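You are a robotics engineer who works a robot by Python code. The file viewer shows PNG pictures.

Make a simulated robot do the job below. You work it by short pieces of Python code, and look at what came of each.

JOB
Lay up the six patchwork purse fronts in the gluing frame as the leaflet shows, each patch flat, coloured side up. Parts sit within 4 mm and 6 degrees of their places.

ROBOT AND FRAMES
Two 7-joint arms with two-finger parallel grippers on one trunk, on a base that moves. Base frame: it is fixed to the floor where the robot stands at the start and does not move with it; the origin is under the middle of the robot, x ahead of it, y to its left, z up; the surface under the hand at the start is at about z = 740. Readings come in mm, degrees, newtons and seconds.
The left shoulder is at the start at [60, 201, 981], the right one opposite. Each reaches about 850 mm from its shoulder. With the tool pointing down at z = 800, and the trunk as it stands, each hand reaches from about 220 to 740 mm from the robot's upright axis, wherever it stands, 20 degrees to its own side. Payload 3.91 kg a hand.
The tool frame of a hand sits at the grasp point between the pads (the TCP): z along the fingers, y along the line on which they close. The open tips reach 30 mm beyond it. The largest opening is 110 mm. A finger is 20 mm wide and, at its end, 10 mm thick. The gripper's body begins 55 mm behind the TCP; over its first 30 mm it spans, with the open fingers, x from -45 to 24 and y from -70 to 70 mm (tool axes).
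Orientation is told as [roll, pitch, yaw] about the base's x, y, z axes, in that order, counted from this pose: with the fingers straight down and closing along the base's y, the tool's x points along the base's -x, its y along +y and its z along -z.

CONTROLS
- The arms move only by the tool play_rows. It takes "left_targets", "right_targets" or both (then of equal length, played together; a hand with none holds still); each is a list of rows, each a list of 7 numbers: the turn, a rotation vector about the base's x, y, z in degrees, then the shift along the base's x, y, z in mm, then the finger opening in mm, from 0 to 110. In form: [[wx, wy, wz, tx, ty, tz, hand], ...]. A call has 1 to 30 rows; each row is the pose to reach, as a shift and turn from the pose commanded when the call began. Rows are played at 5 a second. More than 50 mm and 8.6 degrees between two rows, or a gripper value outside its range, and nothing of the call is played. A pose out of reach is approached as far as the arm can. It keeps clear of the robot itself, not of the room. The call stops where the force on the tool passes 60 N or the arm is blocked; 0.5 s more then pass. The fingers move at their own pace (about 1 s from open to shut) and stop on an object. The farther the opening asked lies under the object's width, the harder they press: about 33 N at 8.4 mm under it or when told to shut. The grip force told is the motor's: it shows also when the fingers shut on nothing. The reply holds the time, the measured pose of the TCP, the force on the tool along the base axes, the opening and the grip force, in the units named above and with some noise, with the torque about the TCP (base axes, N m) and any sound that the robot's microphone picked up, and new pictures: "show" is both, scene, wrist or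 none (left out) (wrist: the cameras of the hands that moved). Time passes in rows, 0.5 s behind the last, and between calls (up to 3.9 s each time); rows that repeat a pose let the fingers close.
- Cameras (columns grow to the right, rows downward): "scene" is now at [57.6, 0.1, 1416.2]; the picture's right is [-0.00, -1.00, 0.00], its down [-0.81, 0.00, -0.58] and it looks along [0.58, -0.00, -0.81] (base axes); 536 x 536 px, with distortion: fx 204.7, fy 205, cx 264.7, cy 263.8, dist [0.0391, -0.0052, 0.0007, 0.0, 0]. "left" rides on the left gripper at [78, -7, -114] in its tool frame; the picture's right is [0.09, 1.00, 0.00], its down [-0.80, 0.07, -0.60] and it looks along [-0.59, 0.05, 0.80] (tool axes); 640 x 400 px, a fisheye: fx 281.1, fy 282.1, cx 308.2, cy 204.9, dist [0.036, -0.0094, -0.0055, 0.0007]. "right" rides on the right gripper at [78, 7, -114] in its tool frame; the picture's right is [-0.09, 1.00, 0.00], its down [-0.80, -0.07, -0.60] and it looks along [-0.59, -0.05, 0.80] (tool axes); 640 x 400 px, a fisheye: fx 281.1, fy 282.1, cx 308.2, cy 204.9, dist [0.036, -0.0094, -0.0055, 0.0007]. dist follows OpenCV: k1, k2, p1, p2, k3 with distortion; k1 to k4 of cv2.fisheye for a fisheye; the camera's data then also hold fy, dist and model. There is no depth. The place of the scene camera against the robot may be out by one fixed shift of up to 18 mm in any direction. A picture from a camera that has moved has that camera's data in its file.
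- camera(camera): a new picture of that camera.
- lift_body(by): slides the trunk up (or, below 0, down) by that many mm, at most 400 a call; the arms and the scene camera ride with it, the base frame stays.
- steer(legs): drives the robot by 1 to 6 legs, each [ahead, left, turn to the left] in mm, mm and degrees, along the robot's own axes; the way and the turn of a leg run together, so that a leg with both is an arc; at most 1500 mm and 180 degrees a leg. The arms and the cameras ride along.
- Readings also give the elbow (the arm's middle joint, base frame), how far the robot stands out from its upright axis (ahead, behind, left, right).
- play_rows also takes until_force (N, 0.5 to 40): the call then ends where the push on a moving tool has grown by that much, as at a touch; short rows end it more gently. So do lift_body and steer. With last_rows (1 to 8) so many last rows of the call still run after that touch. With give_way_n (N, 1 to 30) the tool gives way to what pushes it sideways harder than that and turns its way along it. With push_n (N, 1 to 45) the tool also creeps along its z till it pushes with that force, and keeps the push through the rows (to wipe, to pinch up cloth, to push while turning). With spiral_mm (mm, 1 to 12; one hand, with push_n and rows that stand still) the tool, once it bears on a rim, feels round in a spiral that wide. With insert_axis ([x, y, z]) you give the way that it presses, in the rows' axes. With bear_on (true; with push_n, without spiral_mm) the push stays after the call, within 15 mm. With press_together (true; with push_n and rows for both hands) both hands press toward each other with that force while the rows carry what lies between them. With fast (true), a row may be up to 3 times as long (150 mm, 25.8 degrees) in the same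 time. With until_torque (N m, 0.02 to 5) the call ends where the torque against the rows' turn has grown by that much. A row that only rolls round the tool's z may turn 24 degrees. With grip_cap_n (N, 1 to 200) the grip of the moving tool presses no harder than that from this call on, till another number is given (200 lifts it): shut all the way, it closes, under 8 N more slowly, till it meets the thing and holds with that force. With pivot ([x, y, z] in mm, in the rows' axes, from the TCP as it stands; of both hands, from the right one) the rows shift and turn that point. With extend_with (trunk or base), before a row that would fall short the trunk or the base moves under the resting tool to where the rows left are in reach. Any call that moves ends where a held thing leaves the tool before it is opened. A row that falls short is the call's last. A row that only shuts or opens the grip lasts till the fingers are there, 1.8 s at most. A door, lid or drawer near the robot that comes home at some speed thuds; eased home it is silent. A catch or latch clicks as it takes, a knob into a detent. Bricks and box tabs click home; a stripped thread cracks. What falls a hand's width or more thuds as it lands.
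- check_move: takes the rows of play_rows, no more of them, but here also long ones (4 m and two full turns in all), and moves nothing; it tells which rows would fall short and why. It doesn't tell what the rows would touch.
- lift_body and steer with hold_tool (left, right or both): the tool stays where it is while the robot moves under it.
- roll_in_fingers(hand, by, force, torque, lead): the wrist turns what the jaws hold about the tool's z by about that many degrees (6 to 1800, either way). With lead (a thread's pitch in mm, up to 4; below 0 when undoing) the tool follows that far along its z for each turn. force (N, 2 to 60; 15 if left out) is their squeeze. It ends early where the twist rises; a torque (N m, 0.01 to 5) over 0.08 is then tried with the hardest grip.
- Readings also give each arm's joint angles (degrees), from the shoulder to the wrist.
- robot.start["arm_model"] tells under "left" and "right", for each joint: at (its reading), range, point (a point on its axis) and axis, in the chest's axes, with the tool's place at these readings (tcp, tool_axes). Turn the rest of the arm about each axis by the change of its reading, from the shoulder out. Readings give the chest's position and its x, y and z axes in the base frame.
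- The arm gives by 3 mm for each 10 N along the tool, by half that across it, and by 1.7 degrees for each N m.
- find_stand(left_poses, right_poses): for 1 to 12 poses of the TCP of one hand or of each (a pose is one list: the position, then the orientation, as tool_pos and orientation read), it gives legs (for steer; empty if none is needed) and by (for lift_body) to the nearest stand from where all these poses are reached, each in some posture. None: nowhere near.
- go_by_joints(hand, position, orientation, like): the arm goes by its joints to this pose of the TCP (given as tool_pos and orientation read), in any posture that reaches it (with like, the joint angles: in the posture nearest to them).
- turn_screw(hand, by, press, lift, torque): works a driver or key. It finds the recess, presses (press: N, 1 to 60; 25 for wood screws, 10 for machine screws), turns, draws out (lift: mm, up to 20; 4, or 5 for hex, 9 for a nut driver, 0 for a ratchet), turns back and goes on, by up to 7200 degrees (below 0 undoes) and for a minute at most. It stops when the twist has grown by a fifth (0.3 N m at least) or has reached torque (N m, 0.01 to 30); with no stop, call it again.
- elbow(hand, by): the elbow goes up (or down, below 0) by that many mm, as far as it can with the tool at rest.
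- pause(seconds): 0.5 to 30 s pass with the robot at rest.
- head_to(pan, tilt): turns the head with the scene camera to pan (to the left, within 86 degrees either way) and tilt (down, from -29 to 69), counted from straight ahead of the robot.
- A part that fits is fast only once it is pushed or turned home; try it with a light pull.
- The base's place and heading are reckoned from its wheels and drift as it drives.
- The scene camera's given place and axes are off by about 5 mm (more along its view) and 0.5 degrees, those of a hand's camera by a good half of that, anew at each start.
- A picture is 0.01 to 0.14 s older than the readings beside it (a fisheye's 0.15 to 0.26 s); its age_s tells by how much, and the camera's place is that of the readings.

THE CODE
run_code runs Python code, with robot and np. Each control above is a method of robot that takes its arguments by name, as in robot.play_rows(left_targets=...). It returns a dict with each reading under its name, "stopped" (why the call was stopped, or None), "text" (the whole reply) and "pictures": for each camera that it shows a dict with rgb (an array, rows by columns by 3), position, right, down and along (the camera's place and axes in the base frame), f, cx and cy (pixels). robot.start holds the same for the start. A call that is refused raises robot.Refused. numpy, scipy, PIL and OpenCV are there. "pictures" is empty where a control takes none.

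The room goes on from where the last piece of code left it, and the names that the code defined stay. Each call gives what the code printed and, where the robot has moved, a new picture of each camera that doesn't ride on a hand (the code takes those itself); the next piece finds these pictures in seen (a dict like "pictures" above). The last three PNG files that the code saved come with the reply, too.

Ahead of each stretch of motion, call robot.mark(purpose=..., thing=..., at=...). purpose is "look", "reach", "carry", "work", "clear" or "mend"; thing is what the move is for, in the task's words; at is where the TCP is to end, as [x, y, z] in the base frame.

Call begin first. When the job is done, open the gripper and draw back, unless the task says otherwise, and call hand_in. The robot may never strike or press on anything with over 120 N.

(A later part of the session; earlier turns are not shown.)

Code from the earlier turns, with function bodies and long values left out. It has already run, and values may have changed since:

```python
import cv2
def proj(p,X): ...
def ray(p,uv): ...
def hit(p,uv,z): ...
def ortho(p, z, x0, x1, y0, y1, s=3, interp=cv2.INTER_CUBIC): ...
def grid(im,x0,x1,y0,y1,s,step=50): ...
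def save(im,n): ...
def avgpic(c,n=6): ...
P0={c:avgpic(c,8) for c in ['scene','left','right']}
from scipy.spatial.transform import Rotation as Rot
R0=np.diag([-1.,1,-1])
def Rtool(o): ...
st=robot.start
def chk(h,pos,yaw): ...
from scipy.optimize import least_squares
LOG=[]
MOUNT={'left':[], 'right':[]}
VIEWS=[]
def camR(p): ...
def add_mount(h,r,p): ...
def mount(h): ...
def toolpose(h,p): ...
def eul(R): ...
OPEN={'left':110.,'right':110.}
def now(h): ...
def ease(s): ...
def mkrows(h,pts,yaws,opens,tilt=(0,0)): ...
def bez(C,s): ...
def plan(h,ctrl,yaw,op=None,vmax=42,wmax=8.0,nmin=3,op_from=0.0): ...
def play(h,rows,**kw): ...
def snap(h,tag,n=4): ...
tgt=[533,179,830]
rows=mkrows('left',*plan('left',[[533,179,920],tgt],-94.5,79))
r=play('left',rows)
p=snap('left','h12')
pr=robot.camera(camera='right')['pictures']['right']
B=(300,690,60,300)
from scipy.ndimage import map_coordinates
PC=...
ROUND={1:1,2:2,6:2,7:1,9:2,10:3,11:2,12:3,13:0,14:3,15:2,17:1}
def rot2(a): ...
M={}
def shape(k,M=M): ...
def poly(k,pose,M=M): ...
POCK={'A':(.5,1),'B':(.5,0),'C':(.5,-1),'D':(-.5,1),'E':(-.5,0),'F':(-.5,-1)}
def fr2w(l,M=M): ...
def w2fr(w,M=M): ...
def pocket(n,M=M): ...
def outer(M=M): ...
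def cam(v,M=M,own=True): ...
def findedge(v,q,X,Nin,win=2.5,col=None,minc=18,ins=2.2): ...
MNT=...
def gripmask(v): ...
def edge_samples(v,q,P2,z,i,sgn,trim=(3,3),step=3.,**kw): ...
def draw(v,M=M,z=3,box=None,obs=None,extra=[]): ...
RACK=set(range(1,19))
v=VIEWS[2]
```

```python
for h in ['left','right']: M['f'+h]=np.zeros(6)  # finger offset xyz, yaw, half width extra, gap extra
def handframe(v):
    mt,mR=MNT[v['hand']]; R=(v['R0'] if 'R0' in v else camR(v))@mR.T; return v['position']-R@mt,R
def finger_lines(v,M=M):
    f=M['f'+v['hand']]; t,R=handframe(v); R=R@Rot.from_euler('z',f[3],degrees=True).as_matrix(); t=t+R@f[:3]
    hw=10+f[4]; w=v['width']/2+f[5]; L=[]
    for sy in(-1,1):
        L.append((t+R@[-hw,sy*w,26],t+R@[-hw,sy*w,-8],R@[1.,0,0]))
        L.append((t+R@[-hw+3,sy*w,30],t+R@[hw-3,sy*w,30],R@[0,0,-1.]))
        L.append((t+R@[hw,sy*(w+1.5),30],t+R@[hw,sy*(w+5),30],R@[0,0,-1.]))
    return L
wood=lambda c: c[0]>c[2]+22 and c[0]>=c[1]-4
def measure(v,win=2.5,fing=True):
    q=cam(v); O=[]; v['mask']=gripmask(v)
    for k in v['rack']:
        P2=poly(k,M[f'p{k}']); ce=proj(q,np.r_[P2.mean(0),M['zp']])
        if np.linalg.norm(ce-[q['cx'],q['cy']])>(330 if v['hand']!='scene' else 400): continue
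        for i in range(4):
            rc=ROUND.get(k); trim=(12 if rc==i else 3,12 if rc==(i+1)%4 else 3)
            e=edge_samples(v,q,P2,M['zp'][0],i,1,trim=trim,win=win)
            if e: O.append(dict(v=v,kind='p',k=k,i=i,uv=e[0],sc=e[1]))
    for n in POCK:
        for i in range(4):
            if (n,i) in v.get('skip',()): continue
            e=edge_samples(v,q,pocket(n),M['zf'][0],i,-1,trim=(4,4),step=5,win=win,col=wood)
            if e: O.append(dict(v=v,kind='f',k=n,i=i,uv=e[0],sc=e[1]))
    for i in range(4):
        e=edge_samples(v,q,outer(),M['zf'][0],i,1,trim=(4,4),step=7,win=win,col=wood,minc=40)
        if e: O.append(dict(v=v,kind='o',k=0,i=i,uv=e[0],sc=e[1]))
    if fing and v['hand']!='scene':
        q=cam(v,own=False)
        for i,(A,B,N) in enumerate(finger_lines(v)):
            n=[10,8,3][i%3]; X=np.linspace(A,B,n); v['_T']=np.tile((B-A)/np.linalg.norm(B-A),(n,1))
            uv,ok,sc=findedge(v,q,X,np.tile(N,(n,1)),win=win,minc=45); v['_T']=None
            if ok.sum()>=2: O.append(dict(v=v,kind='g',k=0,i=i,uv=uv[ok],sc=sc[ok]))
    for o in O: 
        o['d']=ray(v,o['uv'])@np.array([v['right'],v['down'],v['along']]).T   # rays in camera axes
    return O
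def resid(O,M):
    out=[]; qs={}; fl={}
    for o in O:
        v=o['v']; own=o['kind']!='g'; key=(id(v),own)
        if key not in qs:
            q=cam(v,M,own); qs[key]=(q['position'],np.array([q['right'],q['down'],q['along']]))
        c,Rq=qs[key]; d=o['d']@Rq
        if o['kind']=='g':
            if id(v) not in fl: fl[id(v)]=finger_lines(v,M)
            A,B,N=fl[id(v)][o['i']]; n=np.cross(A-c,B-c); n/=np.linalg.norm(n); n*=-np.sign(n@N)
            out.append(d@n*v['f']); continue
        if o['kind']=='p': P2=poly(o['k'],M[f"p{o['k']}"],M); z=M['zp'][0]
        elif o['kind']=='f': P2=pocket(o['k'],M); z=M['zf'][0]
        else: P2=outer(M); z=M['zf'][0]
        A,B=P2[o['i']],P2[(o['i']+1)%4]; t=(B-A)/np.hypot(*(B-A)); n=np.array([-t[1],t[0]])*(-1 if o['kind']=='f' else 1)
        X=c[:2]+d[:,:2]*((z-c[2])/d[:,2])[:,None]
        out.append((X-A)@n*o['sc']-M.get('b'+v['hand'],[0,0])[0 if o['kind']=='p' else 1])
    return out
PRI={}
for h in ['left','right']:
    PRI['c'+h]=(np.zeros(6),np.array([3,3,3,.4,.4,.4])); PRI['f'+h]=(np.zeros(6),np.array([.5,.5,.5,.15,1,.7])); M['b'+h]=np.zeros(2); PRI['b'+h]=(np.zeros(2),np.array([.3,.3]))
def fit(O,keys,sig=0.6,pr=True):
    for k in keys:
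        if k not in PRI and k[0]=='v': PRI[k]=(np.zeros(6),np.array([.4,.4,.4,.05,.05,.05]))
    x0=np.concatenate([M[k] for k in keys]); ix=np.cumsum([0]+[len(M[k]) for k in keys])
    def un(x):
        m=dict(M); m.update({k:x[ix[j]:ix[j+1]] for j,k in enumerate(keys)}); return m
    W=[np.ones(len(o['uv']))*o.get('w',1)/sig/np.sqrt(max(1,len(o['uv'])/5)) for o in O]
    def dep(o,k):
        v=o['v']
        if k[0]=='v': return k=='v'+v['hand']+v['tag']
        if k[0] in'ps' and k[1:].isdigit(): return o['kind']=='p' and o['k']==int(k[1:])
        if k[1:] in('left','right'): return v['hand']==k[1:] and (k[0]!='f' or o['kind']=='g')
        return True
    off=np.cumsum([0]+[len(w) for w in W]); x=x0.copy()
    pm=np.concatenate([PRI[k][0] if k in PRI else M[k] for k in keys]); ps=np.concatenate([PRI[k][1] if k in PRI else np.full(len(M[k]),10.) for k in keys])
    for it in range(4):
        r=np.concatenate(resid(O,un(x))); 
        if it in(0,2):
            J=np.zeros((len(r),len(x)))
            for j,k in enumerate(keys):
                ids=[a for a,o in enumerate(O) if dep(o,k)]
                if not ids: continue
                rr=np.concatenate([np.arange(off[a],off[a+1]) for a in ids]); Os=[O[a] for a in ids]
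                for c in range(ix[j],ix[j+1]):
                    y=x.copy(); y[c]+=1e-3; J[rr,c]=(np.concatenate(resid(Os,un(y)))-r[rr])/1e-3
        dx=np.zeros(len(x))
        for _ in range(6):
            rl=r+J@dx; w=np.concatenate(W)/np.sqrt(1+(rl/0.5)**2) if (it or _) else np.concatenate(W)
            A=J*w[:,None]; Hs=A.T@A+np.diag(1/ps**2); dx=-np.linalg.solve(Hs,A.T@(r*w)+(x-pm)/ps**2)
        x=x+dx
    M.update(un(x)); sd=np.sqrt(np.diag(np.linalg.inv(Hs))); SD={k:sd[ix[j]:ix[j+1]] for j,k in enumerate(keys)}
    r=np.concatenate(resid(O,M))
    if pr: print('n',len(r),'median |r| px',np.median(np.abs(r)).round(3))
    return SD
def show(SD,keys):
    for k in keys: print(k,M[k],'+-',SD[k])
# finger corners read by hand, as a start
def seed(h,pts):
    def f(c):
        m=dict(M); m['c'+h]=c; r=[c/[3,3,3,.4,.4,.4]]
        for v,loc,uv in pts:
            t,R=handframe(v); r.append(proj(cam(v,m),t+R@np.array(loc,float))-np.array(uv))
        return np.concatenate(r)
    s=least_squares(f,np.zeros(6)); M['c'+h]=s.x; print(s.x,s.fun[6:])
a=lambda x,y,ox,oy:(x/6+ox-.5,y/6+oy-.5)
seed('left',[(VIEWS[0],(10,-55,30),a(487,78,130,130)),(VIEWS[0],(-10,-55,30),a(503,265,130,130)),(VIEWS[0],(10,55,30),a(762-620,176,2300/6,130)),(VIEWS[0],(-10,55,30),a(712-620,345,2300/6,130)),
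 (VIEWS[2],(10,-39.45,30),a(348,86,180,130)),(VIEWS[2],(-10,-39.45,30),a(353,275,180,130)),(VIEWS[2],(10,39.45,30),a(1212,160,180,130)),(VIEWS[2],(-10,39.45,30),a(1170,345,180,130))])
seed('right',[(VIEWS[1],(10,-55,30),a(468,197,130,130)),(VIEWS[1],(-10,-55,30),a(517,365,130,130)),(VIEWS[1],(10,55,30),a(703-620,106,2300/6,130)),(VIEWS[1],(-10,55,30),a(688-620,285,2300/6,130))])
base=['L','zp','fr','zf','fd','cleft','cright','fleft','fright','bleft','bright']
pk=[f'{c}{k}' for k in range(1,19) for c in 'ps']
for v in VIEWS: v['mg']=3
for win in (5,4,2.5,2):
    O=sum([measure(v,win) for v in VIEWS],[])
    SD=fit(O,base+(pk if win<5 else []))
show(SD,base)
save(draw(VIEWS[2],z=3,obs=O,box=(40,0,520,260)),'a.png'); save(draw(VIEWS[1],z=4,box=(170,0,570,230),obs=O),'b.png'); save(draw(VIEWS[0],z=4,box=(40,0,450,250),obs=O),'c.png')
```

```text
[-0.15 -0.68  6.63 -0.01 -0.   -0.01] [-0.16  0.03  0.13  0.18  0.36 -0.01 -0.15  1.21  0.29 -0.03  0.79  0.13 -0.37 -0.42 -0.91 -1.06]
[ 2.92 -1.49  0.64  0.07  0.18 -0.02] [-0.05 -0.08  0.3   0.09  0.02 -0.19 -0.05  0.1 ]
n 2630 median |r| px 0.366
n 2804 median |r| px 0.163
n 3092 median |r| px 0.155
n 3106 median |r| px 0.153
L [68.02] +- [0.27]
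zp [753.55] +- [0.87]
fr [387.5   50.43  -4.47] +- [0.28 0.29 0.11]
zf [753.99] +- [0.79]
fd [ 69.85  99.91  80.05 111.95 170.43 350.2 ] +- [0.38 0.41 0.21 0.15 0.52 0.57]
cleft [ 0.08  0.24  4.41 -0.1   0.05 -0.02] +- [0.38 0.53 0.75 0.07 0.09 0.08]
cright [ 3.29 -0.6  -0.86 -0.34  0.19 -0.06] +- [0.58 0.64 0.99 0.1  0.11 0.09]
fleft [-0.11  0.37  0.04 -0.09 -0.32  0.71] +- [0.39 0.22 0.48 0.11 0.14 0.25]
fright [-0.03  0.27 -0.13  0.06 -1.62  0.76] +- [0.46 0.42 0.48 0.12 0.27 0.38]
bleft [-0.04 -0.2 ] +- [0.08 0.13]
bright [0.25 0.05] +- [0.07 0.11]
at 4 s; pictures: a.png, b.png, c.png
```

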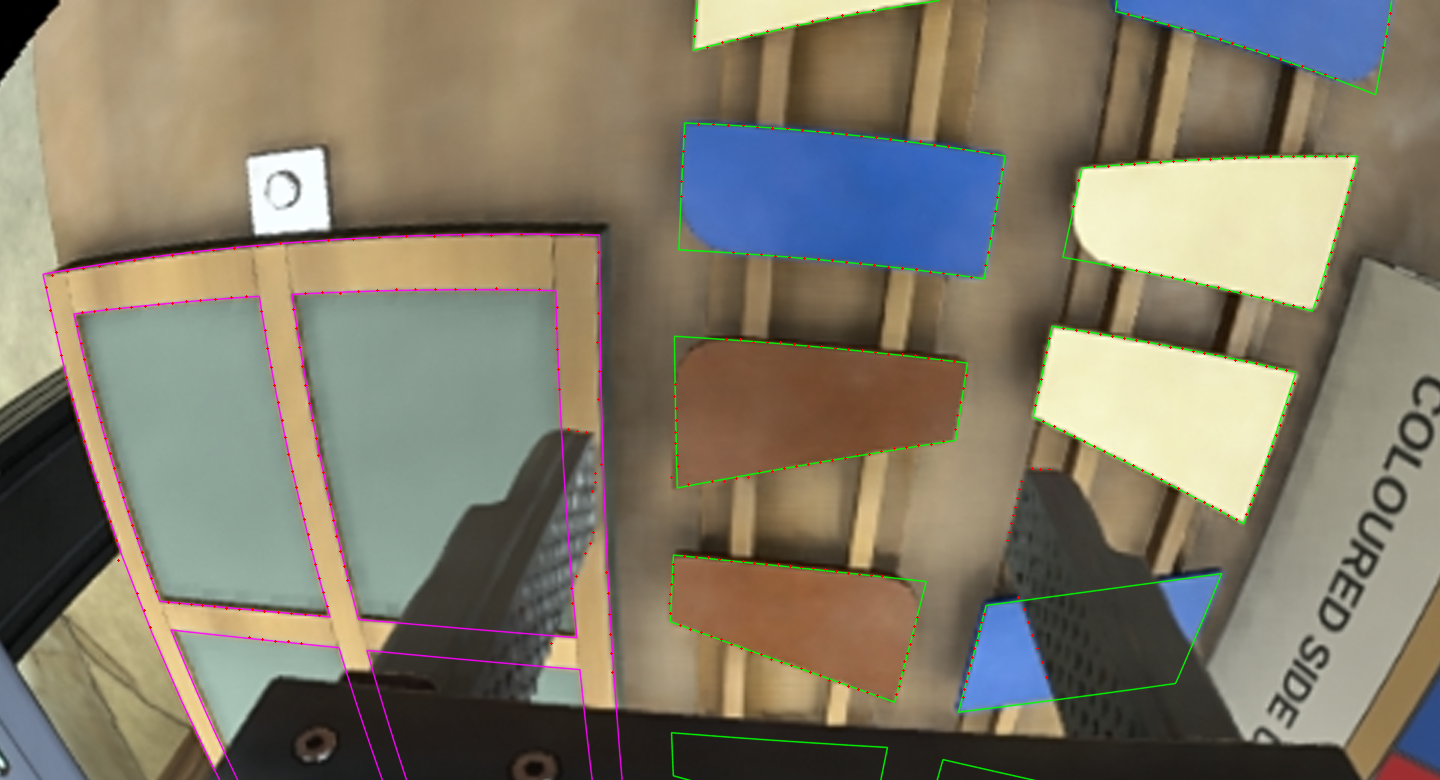

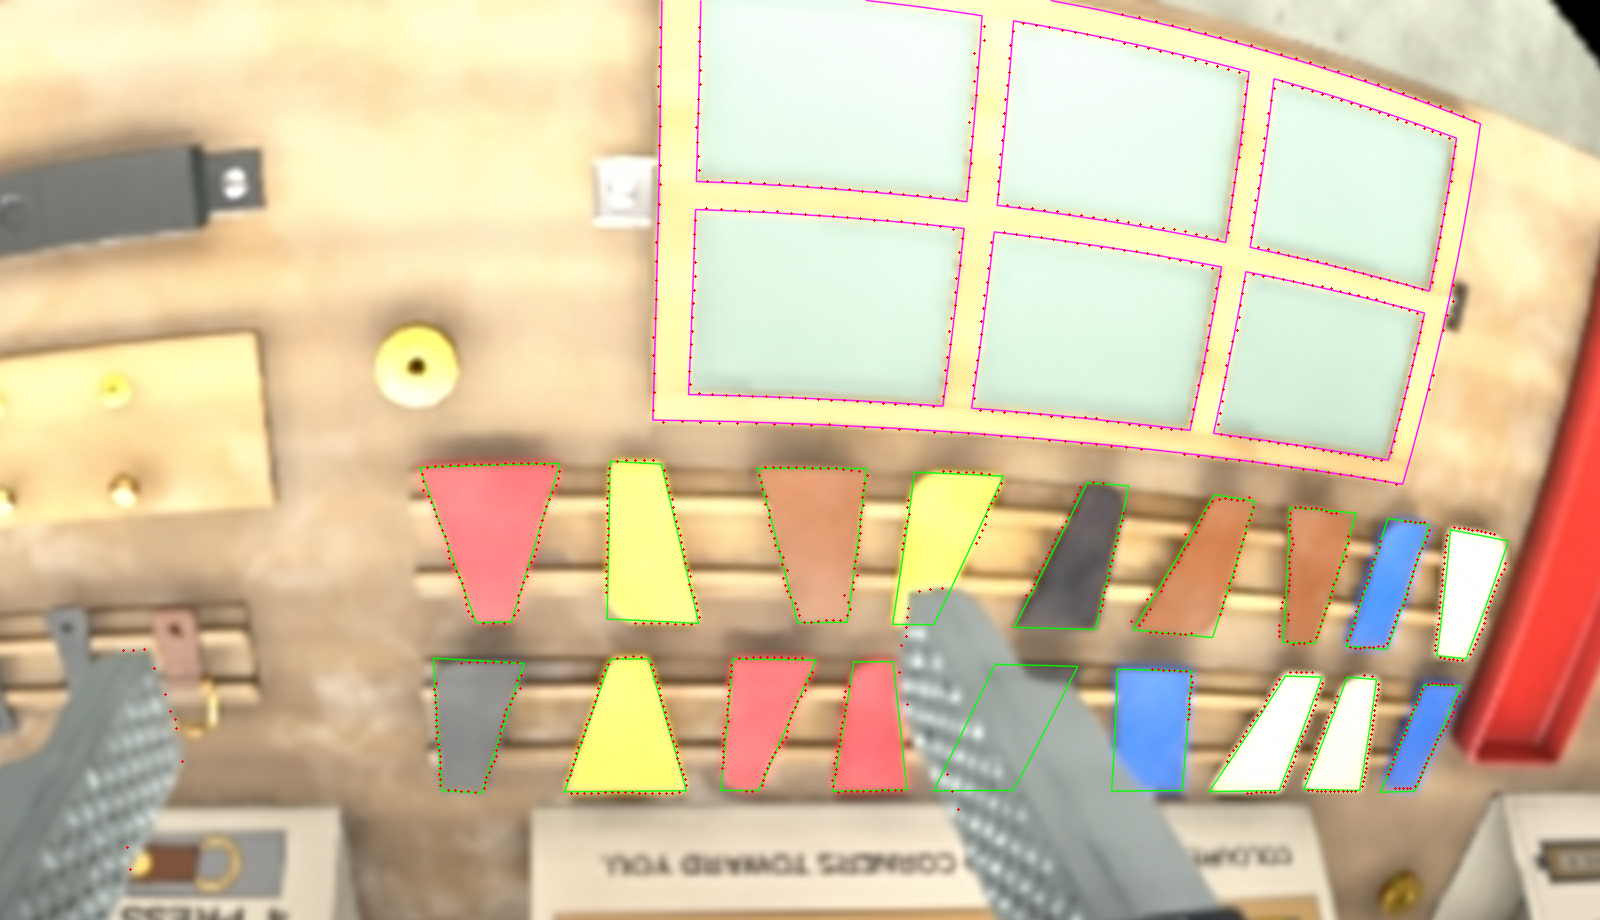

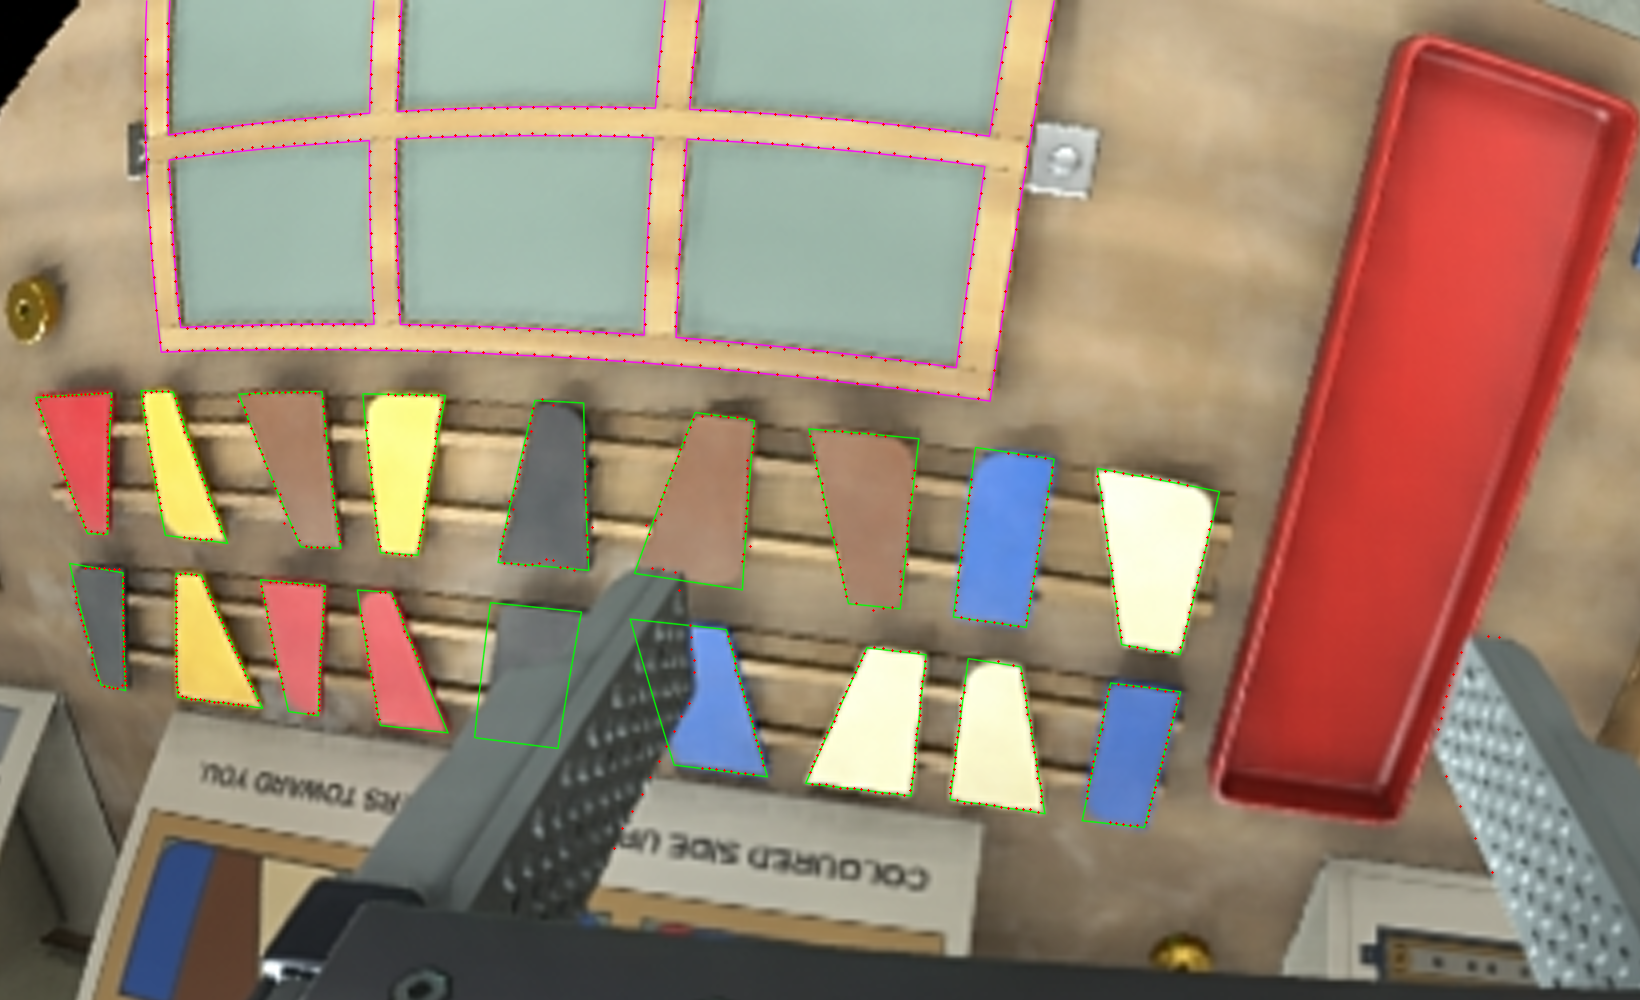

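```python
LAY={'A':[(7,1),(5,0),(15,0)],'B':[(12,0),(8,0),(9,0)],'C':[(14,0),(18,0),(2,0)],'D':[(17,1),(4,0),(6,0)],'E':[(1,1),(3,0),(13,1)],'F':[(10,0),(16,1),(11,0)]}
def oshape(k,fl):
    s=shape(k); return np.roll(-s,2,axis=0) if fl else s
for n,l in LAY.items():
    S=[oshape(*e) for e in l]
    print(n,'top',[round(s[0,1]-s[1,1],1) for s in S],round(sum(s[0,1]-s[1,1] for s in S),1),'bot',[round(s[3,1]-s[2,1],1) for s in S],round(sum(s[3,1]-s[2,1] for s in S),1),
      'slants',[(round(s[0,1]-s[3,1],1),round(s[1,1]-s[2,1],1)) for s in S])
for k in range(1,19): print(k,M[f'p{k}'],w2fr(M[f'p{k}'][:2]))
def zprofile(v,A,B,ztop,zs):
    q=cam(v); img=v['rgb'].astype(np.float32); out=[]
    for dz in zs:
        X=np.c_[np.linspace(A,B,60),np.full(60,ztop+dz)]; uv=proj(q,X)
        out.append([map_coordinates(img[...,c],[uv[:,1],uv[:,0]],order=3).mean() for c in range(3)])
    return np.array(out)
v=VIEWS[2]; zs=np.arange(2,-7.1,-.5)
P2=poly(13,M['p13']); A,B=P2[3],P2[0]
a1=zprofile(v,A+(B-A)*.03,A+(B-A)*.13,M['zp'][0],zs)
a2=zprofile(v,A+(B-A)*.26,A+(B-A)*.30,M['zp'][0],zs)
P2=pocket('D'); A,B=P2[1],P2[2]; a3=zprofile(v,A+(B-A)*.1,A+(B-A)*.9,M['zf'][0],zs)
P2=pocket('A'); A,B=P2[2],P2[3]; a4=zprofile(v,A+(B-A)*.3,A+(B-A)*.9,M['zf'][0],zs)
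print(np.c_[zs,a1,a2,a3,a4].round(1))
```

```text
A top [np.float64(36.2), np.float64(41.1), np.float64(18.5)] 95.9 bot [np.float64(17.6), np.float64(41.1), np.float64(38.2)] 96.9 slants [(np.float64(0.4), np.float64(-18.2)), (np.float64(-16.7), np.float64(-16.7)), (np.float64(-20.6), np.float64(-1.0))]
B top [np.float64(20.1), np.float64(55.6), np.float64(18.3)] 93.9 bot [np.float64(39.7), np.float64(16.0), np.float64(38.4)] 94.1 slants [(np.float64(-2.5), np.float64(17.1)), (np.float64(19.8), np.float64(-19.8)), (np.float64(-15.4), np.float64(4.8))]
C top [np.float64(40.0), np.float64(14.6), np.float64(40.7)] 95.3 bot [np.float64(19.9), np.float64(54.2), np.float64(20.8)] 94.8 slants [(np.float64(-0.9), np.float64(-21.0)), (np.float64(-21.3), np.float64(18.3)), (np.float64(21.1), np.float64(1.2))]
D top [np.float64(19.8), np.float64(41.5), np.float64(36.1)] 97.4 bot [np.float64(38.2), np.float64(40.3), np.float64(17.7)] 96.2 slants [(np.float64(3.4), np.float64(21.8)), (np.float64(17.1), np.float64(15.9)), (np.float64(16.3), np.float64(-2.2))]
E top [np.float64(28.1), np.float64(45.4), np.float64(22.2)] 95.7 bot [np.float64(27.0), np.float64(23.3), np.float64(44.1)] 94.4 slants [(np.float64(-1.5), np.float64(-2.7)), (np.float64(-1.2), np.float64(-23.2)), (np.float64(-21.4), np.float64(0.5))]
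F top [np.float64(23.3), np.float64(43.9), np.float64(28.1)] 95.3 bot [np.float64(44.9), np.float64(21.4), np.float64(28.2)] 94.5 slants [(np.float64(1.3), np.float64(22.9)), (np.float64(20.2), np.float64(-2.3)), (np.float64(0.1), np.float64(0.1))]
1 [629.72 283.1   -2.86] [223.36 250.83]
2 [624.42 228.14  -5.35] [222.36 195.62]
3 [621.53 179.08  -3.44] [223.3  146.49]
4 [615.89 104.99  -3.88] [223.45  72.18]
5 [609.55  26.72  -4.2 ] [223.23  -6.34]
6 [604.56 -37.81  -3.02] [223.28 -71.06]
7 [600.05 -90.44  -4.71] [ 222.88 -123.89]
8 [ 595.7  -147.51   -4.26] [ 222.99 -181.12]
9 [ 590.28 -216.4    -9.05] [ 222.95 -250.23]
10 [544.49 282.98  -5.46] [138.39 244.08]
11 [538.63 225.64  -4.49] [137.02 186.45]
12 [534.95 176.34  -2.45] [137.19 137.01]
13 [529.39 114.08  -6.75] [136.5   74.51]
14 [524.4   51.32  -3.7 ] [136.41  11.55]
15 [519.62 -15.57  -3.42] [136.86 -55.51]
16 [515.98 -65.98  -2.46] [ 137.15 -106.05]
17 [ 510.19 -136.27   -7.46] [ 136.87 -176.57]
18 [ 505.84 -197.1    -3.74] [ 137.27 -237.56]
[[  2.  152.7 109.4  81.5 137.7  90.7  60.1 225.8 196.4 143.1 204.1 177.9 129.7]
 [  1.5 149.3 108.2  81.6 135.1  89.8  60.3 221.7 193.9 143.5 198.1 173.5 127.8]
 [  1.  138.3  99.9  75.1 130.8  88.   59.8 206.5 181.1 134.4 185.9 163.4 120.5]
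 [  0.5 119.6  84.5  62.  121.9  82.3  55.4 178.4 156.1 113.9 167.2 147.1 107.6]
 [  0.   97.2  65.9  45.9 105.4  69.7  44.  142.  123.6  86.3 144.5 127.5  91.6]
 [ -0.5  76.2  48.8  31.2  83.3  51.5  26.9 106.6  92.7  60.5 123.1 109.6  77.6]
 [ -1.   59.8  36.2  20.7  64.3  36.2  12.4  81.   72.1  44.9 108.1  98.7  70.5]
 [ -1.5  49.1  29.2  15.3  58.2  33.2   9.4  69.8  66.   43.4 102.1  97.2  72.5]
 [ -2.   44.9  28.1  15.4  68.1  45.5  20.8  72.3  73.7  54.9 104.1 103.7  82.3]
 [ -2.5  46.7  32.6  20.5  88.3  66.9  40.8  85.   91.   75.3 110.3 114.5  95.9]
 [ -3.   53.   40.8  29.1 111.3  90.4  62.3 102.8 113.   99.5 116.9 125.2 108.8]
 [ -3.5  60.8  49.9  38.4 132.1 110.8  80.4 120.9 134.6 122.5 121.2 133.  118.4]
 [ -4.   67.2  57.2  45.6 148.2 126.1  93.5 135.1 151.6 140.3 122.8 137.6 124.2]
 [ -4.5  70.5  61.2  49.2 158.  135.  100.5 143.1 161.8 150.9 122.8 139.7 127.3]
 [ -5.   70.8  61.9  49.6 161.4 137.7 101.5 145.4 165.6 154.8 122.4 140.9 129. ]
 [ -5.5  69.7  61.   48.4 161.  136.6  99.3 144.1 165.3 154.5 122.3 141.8 130.3]
 [ -6.   68.7  59.9  47.3 159.5 134.8  96.7 142.  163.9 152.9 122.7 142.8 131.5]
 [ -6.5  68.4  59.6  47.  158.9 133.9  95.5 140.8 163.1 152.  123.4 143.8 132.6]
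 [ -7.   68.8  60.   47.4 159.2 134.   95.6 140.6 163.1 151.8 124.3 144.9 133.7]]
at 4 s; pictures: none, as the robot has not moved
```

```python
WHERE={k:(n,j,fl) for n,l in LAY.items() for j,(k,fl) in enumerate(l)}
for n,l in LAY.items():
    S=[oshape(*e) for e in l]; wt=[s[0,1]-s[1,1] for s in S]; wb=[s[3,1]-s[2,1] for s in S]
    M['m'+n]=np.array([49-wt[0]-.6,49-wb[0]-.6,-49+wt[2]+.6,-49+wb[2]+.6])
M['gap']=np.array([1.3]); 
def inpocket(k,M=M):
    n,j,fl=WHERE[k]; t1,b1,t2,b2=M['m'+n]; g=M['gap'][0]/2; L=M['L'][0]/2; W=49.
    T=[(W,t1+g),(t1-g,t2+g),(t2-g,-W)][j]; B=[(W,b1+g),(b1-g,b2+g),(b2-g,-W)][j]
    return np.array([[L,T[0]],[L,T[1]],[-L,B[1]],[-L,B[0]]])
def shape(k,M=M):
    s=inpocket(k,M); s=s-s.mean(0)
    return np.roll(-s,2,axis=0) if WHERE[k][2] else s
for k in range(1,19):
    M[f'p{k}'][2]=-4.47; PRI[f'p{k}']=(M[f'p{k}'].copy(),np.array([5,5,.5]))
mk=['m'+n for n in POCK]+['gap']; pk=[f'p{k}' for k in range(1,19)]
for win in (2.5,2):
    O=sum([measure(v,win) for v in VIEWS],[]); SD=fit(O,base+mk+pk)
show(SD,base+mk)
for k in range(1,19): print(k,M[f'p{k}'],w2fr(M[f'p{k}'][:2]))
def grasp_off(k):
    s=shape(k); rc=ROUND.get(k); T=[s[1,1],s[0,1]]; B=[s[2,1],s[3,1]]
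    if rc==0:T[1]-=10
    if rc==1:T[0]+=10
    if rc==2:B[0]+=10
    if rc==3:B[1]-=10
    return (max(T[0],B[0])+min(T[1],B[1]))/2
def grasp_xy(k): P_=M[f'p{k}']; return P_[:2]+rot2(P_[2])@[0,grasp_off(k)]
print({k:round(grasp_off(k),1) for k in range(1,19)})
def toolpose(h,p):
    t,R=handframe(dict(p,hand=h)); f=M['f'+h]; R=R@Rot.from_euler('z',f[3],degrees=True).as_matrix(); return t+R@f[:3],R
print(now('left')[0],eul(now('left')[1]))
tgt=[*grasp_xy(12),780.]
robot.mark(purpose='reach',thing='brown patch for the far middle purse front',at=[float(x) for x in tgt])
rows=mkrows('left',*plan('left',[[tgt[0],tgt[1],805],[tgt[0],tgt[1],795],tgt],-94.47,75.5,vmax=12))
r=play('left',rows,until_force=5); print(tgt,r['left_tool_pos'],r['left_orientation'])
v=snap('left','g12'); v['rack']=set(RACK)
save(cv2.resize(v['rgb'][60:260,140:480],None,fx=5,fy=5,interpolation=cv2.INTER_CUBIC),'l.png')
save(draw(v,z=3,box=(40,0,560,260)),'a.png')
```

```text
n 3095 median |r| px 0.164
n 3105 median |r| px 0.161
L [67.94] +- [0.26]
zp [753.64] +- [0.86]
fr [387.6   50.4   -4.45] +- [0.26 0.28 0.1 ]
zf [754.01] +- [0.79]
fd [ 69.85  99.91  80.06 111.94 170.44 350.18] +- [0.38 0.4  0.21 0.15 0.51 0.56]
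cleft [ 0.17  0.19  4.45 -0.1   0.04 -0.05] +- [0.36 0.52 0.74 0.07 0.08 0.07]
cright [ 3.48 -0.43 -0.9  -0.35  0.18 -0.09] +- [0.57 0.63 0.98 0.1  0.1  0.08]
fleft [-0.08  0.44  0.06 -0.11 -0.32  0.7 ] +- [0.39 0.21 0.48 0.11 0.14 0.25]
fright [-0.01  0.2  -0.14  0.08 -1.85  0.87] +- [0.45 0.41 0.48 0.12 0.22 0.37]
bleft [-0.04 -0.2 ] +- [0.08 0.13]
bright [0.26 0.05] +- [0.07 0.11]
mA [ 12.05  30.57 -29.63 -10.28] +- [1.05 1.09 1.14 0.85]
mB [ 28.03   8.3  -29.47  -9.32] +- [0.47 0.54 0.81 0.82]
mC [  8.27  28.36  -7.63 -27.49] +- [0.77 0.73 0.47 0.45]
mD [ 28.46  10.54 -12.1  -30.32] +- [0.78 0.84 3.2  1.39]
mE [ 20.47  20.96 -26.38  -3.74] +- [0.51 0.54 0.46 0.52]
mF [ 25.11   3.21 -20.11 -20.15] +- [0.62 0.55 0.4  0.42]
gap [1.54] +- [0.39]
1 [629.57 283.1   -4.33] [223.19 250.76]
2 [624.47 228.18  -4.45] [222.37 195.61]
3 [621.47 179.22  -4.1 ] [223.18 146.57]
4 [616.03 106.02  -4.47] [223.43  73.17]
5 [609.55  26.72  -4.47] [223.12  -6.4 ]
6 [604.66 -37.67  -4.49] [223.23 -70.98]
7 [600.21 -90.36  -4.46] [ 222.88 -123.85]
8 [ 595.93 -147.43   -4.38] [ 223.04 -181.08]
9 [ 590.58 -216.22   -4.65] [ 223.04 -250.08]
10 [544.24 283.01  -4.64] [138.13 244.05]
11 [538.64 225.67  -4.43] [136.99 186.45]
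12 [534.92 176.31  -4.36] [137.11 136.95]
13 [529.43 114.16  -5.19] [136.46  74.57]
14 [524.74  51.35  -4.44] [136.65  11.57]
15 [519.61 -15.53  -4.38] [136.73 -55.5 ]
16 [516.17 -66.04  -4.31] [ 137.21 -106.13]
17 [ 510.36 -136.33   -4.57] [ 136.87 -176.65]
18 [ 506.03 -197.15   -4.48] [ 137.27 -237.62]
{1: np.float64(4.9), 2: np.float64(0.0), 3: np.float64(5.5), 4: np.float64(0.1), 5: np.float64(0.2), 6: np.float64(0.4), 7: np.float64(0.4), 8: np.float64(0.1), 9: np.float64(-0.0), 10: np.float64(0.5), 11: np.float64(5.0), 12: np.float64(-0.1), 13: np.float64(0.7), 14: np.float64(0.0), 15: np.float64(0.2), 16: np.float64(5.5), 17: np.float64(0.5), 18: np.float64(-0.1)}
[532.48 178.39 830.31] [ -0.05  -0.05 -94.35]
left t 6.8 stop None pos [534.22 176.42 779.75] ori [ -0.16  -0.09 -94.52] F [-0.4, -0.5, -0.5] w 75.2 g 0.1
[np.float64(534.9179869983886), np.float64(176.24580054158994), 780.0] [534.0, 176.5, 779.6] [-0.2, 0.0, -94.5]
at 7 s; pictures: scene, l.png, a.png
```

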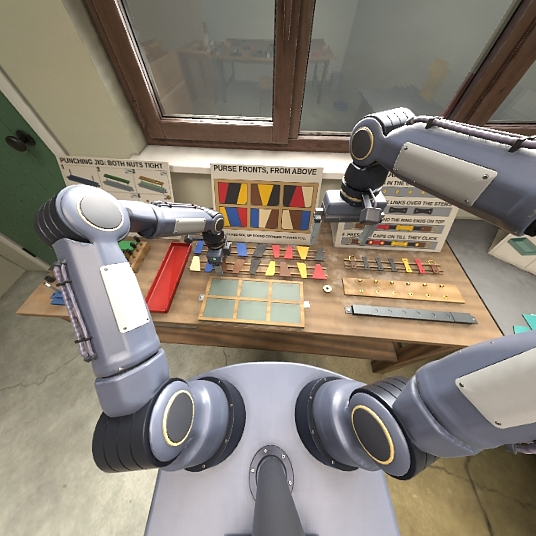

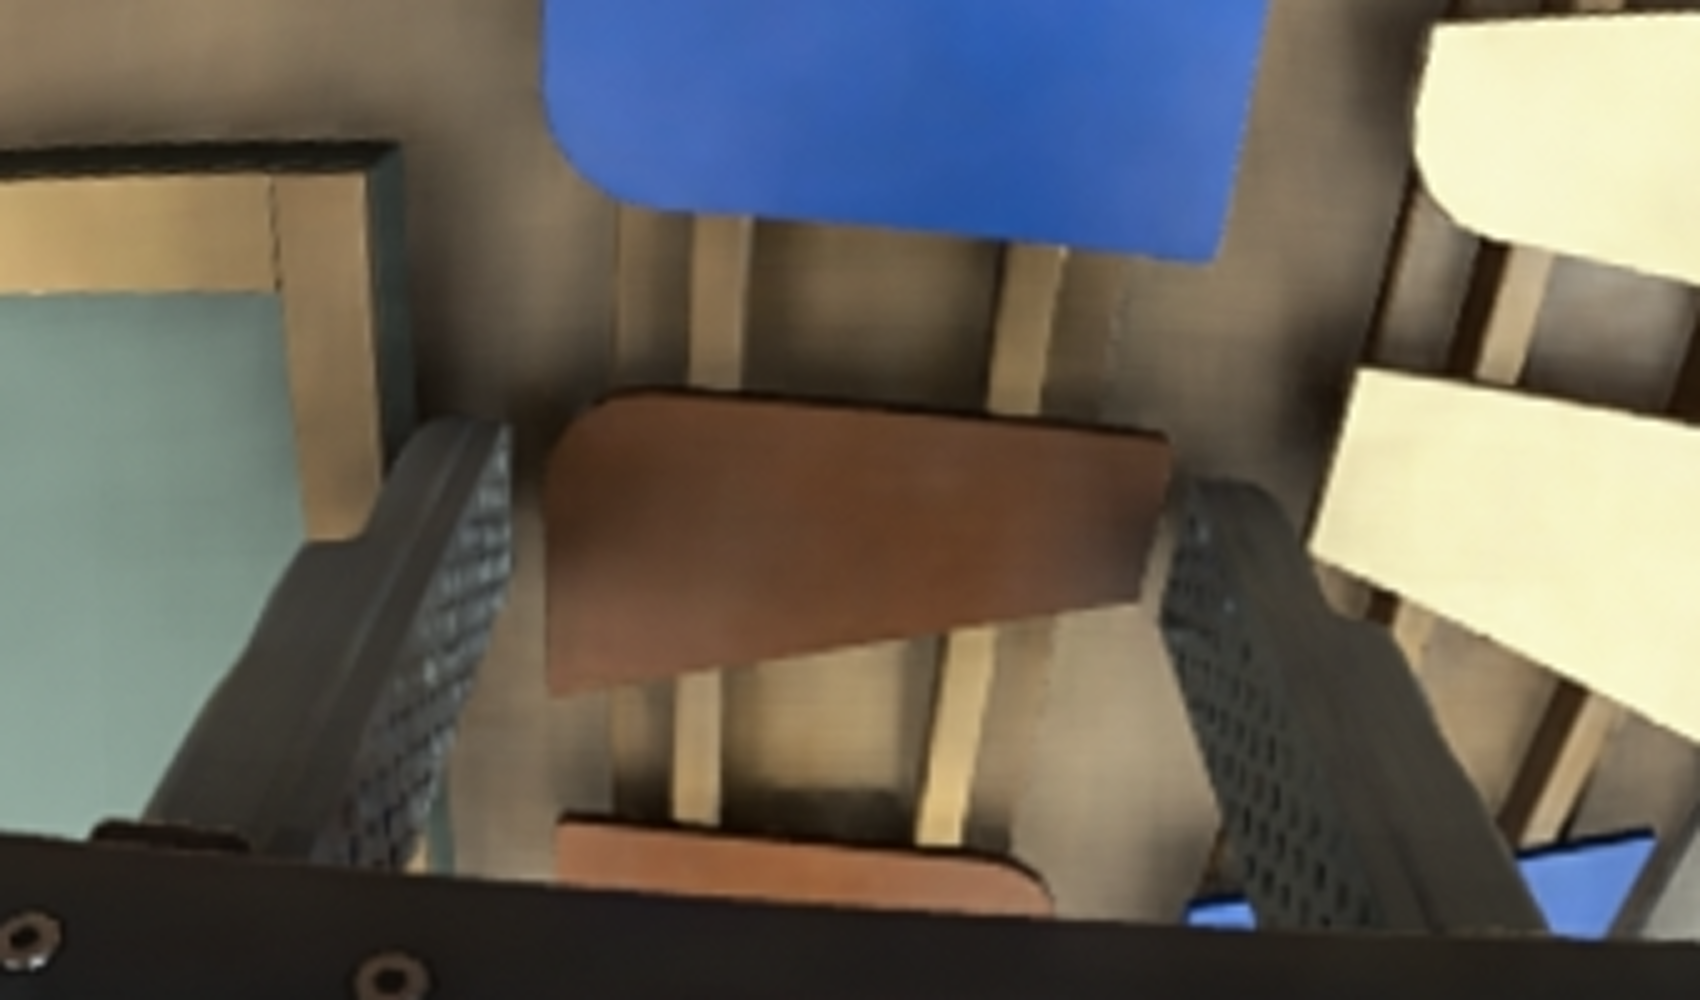

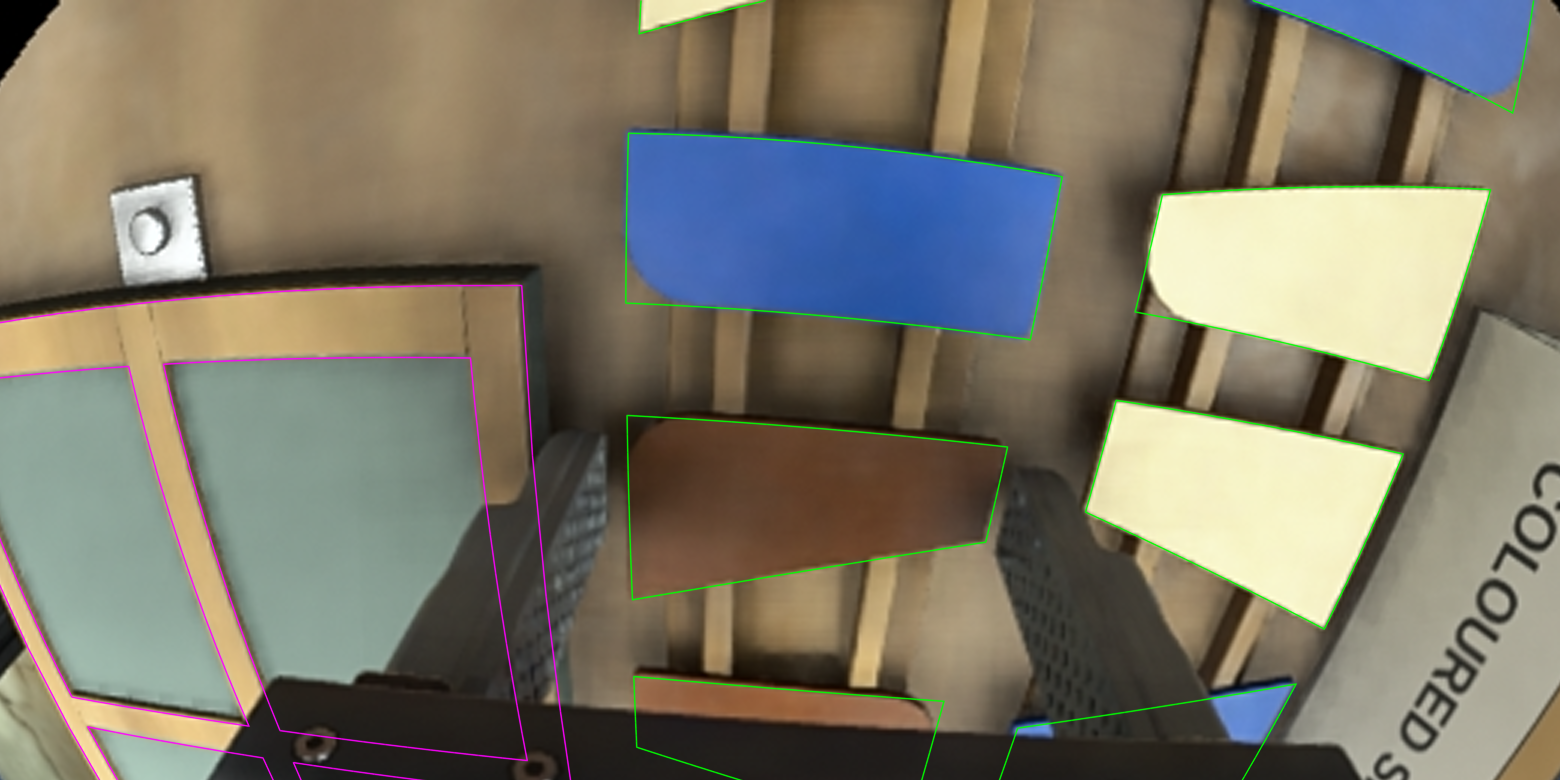

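```python
for w in VIEWS: w['mg']=2.0
M['vleftg12']=np.zeros(6); M['vlefth12']=np.zeros(6)
vk=['vleftg12','vlefth12']
O=sum([measure(w,2) for w in VIEWS],[]); SD=fit(O,base+mk+pk+vk)
show(SD,base+vk+['gap','p12'])
t,R=now('left'); print(t,eul(R),'tips above patch top',t[2]-30-M['zp'][0])
def hold(h,op,n=1):
    return [[0,0,0,0,0,0,float(op)]]*n
if t[2]-30-M['zp'][0]<-2.2:
    r=play('left',hold('left',60,1),grip_cap_n=10); print(r['text'])
    v=snap('left','c12'); v['rack']=set(RACK); VIEWS.pop()
    save(cv2.resize(v['rgb'][60:260,140:480],None,fx=5,fy=5,interpolation=cv2.INTER_CUBIC),'l.png')
```

```text
n 3531 median |r| px 0.16
L [68.07] +- [0.22]
zp [753.65] +- [0.86]
fr [387.53  50.45  -4.43] +- [0.31 0.31 0.1 ]
zf [754.12] +- [0.82]
fd [ 69.93 100.11  80.06 111.97 170.23 350.14] +- [0.3  0.34 0.19 0.16 0.42 0.52]
cleft [ 0.16  0.2   4.29 -0.1   0.06 -0.06] +- [0.38 0.52 0.72 0.07 0.08 0.07]
cright [ 3.48 -0.3  -1.03 -0.34  0.19 -0.1 ] +- [0.58 0.63 0.97 0.1  0.1  0.08]
fleft [-0.    0.45  0.09 -0.11 -0.37  0.7 ] +- [0.38 0.27 0.48 0.11 0.12 0.22]
fright [-0.04  0.19 -0.16  0.08 -1.88  0.92] +- [0.45 0.42 0.48 0.12 0.22 0.37]
bleft [-0.07 -0.13] +- [0.07 0.11]
bright [0.22 0.09] +- [0.06 0.09]
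vleftg12 [ 0.12 -0.23 -0.04 -0.01  0.01  0.06] +- [0.29 0.28 0.27 0.05 0.04 0.04]
vlefth12 [ 0.07 -0.05 -0.06 -0.01  0.03 -0.05] +- [0.28 0.28 0.25 0.05 0.04 0.03]
gap [1.32] +- [0.32]
p12 [534.7  176.34  -4.53] +- [0.32 0.31 0.3 ]
[534.22 176.5  779.72] [ -0.16  -0.09 -94.52] tips above patch top -3.9317683204975538
left t 8.1 stop None pos [535.24 175.83 780.46] ori [ -0.05  -0.12 -94.52] F [-0.3, 0.3, 3.1] w 67.5 g 9.2
time_s: 8.1
left_tool_pos: [534.5, 176.1, 780.7]
left_orientation: [-0.1, 0.0, -94.5]
left_contact_force: [-0.3, 0.3, 3.1]
left_mean force: [0.08, -0.05, 0.83]
left_ft_torque: [0.03, 0.06, -0.02]
left_grip_width: 67.5
left_grasp_force: 9.2
left_joint angles: [5.1, 49.9, 12.4, 86.5, -38.4, 52.2, -65.2]
left_elbow: [320.0, 298.2, 1177.4]
right_tool_pos: [412.3, -167.3, 1056.7]
right_orientation: [0.0, 0.1, 0.0]
right_contact_force: [-0.8, -0.4, 0.3]
right_mean force: [0.01, -0.14, 0.02]
right_ft_torque: [-0.01, 0.02, 0.0]
right_grip_width: 110.2
right_grasp_force: 0.0
right_joint angles: [-15.3, 12.2, 5.7, 92.3, -20.0, 83.5, 24.6]
right_elbow: [127.7, -296.8, 1298.3]
left joints allow a turn about the tool's z of: [120.0, -300.0]
trunk travel left (down, up): [-425.0, 165.0]
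robot x, y, heading: [-2.4, 0.4, -0.1]
stands out: [592.0, 287.0, 371.0, 369.0]
chest position: [1.4, -0.3, 981.1]
chest axes: [[1.0, 0.0, -0.0019], [0.0, 1.0, 0.0], [0.0019, 0.0, 1.0]]
head pan, tilt: [-0.1, 54.3]
at 8 s; pictures: scene, l.png
```

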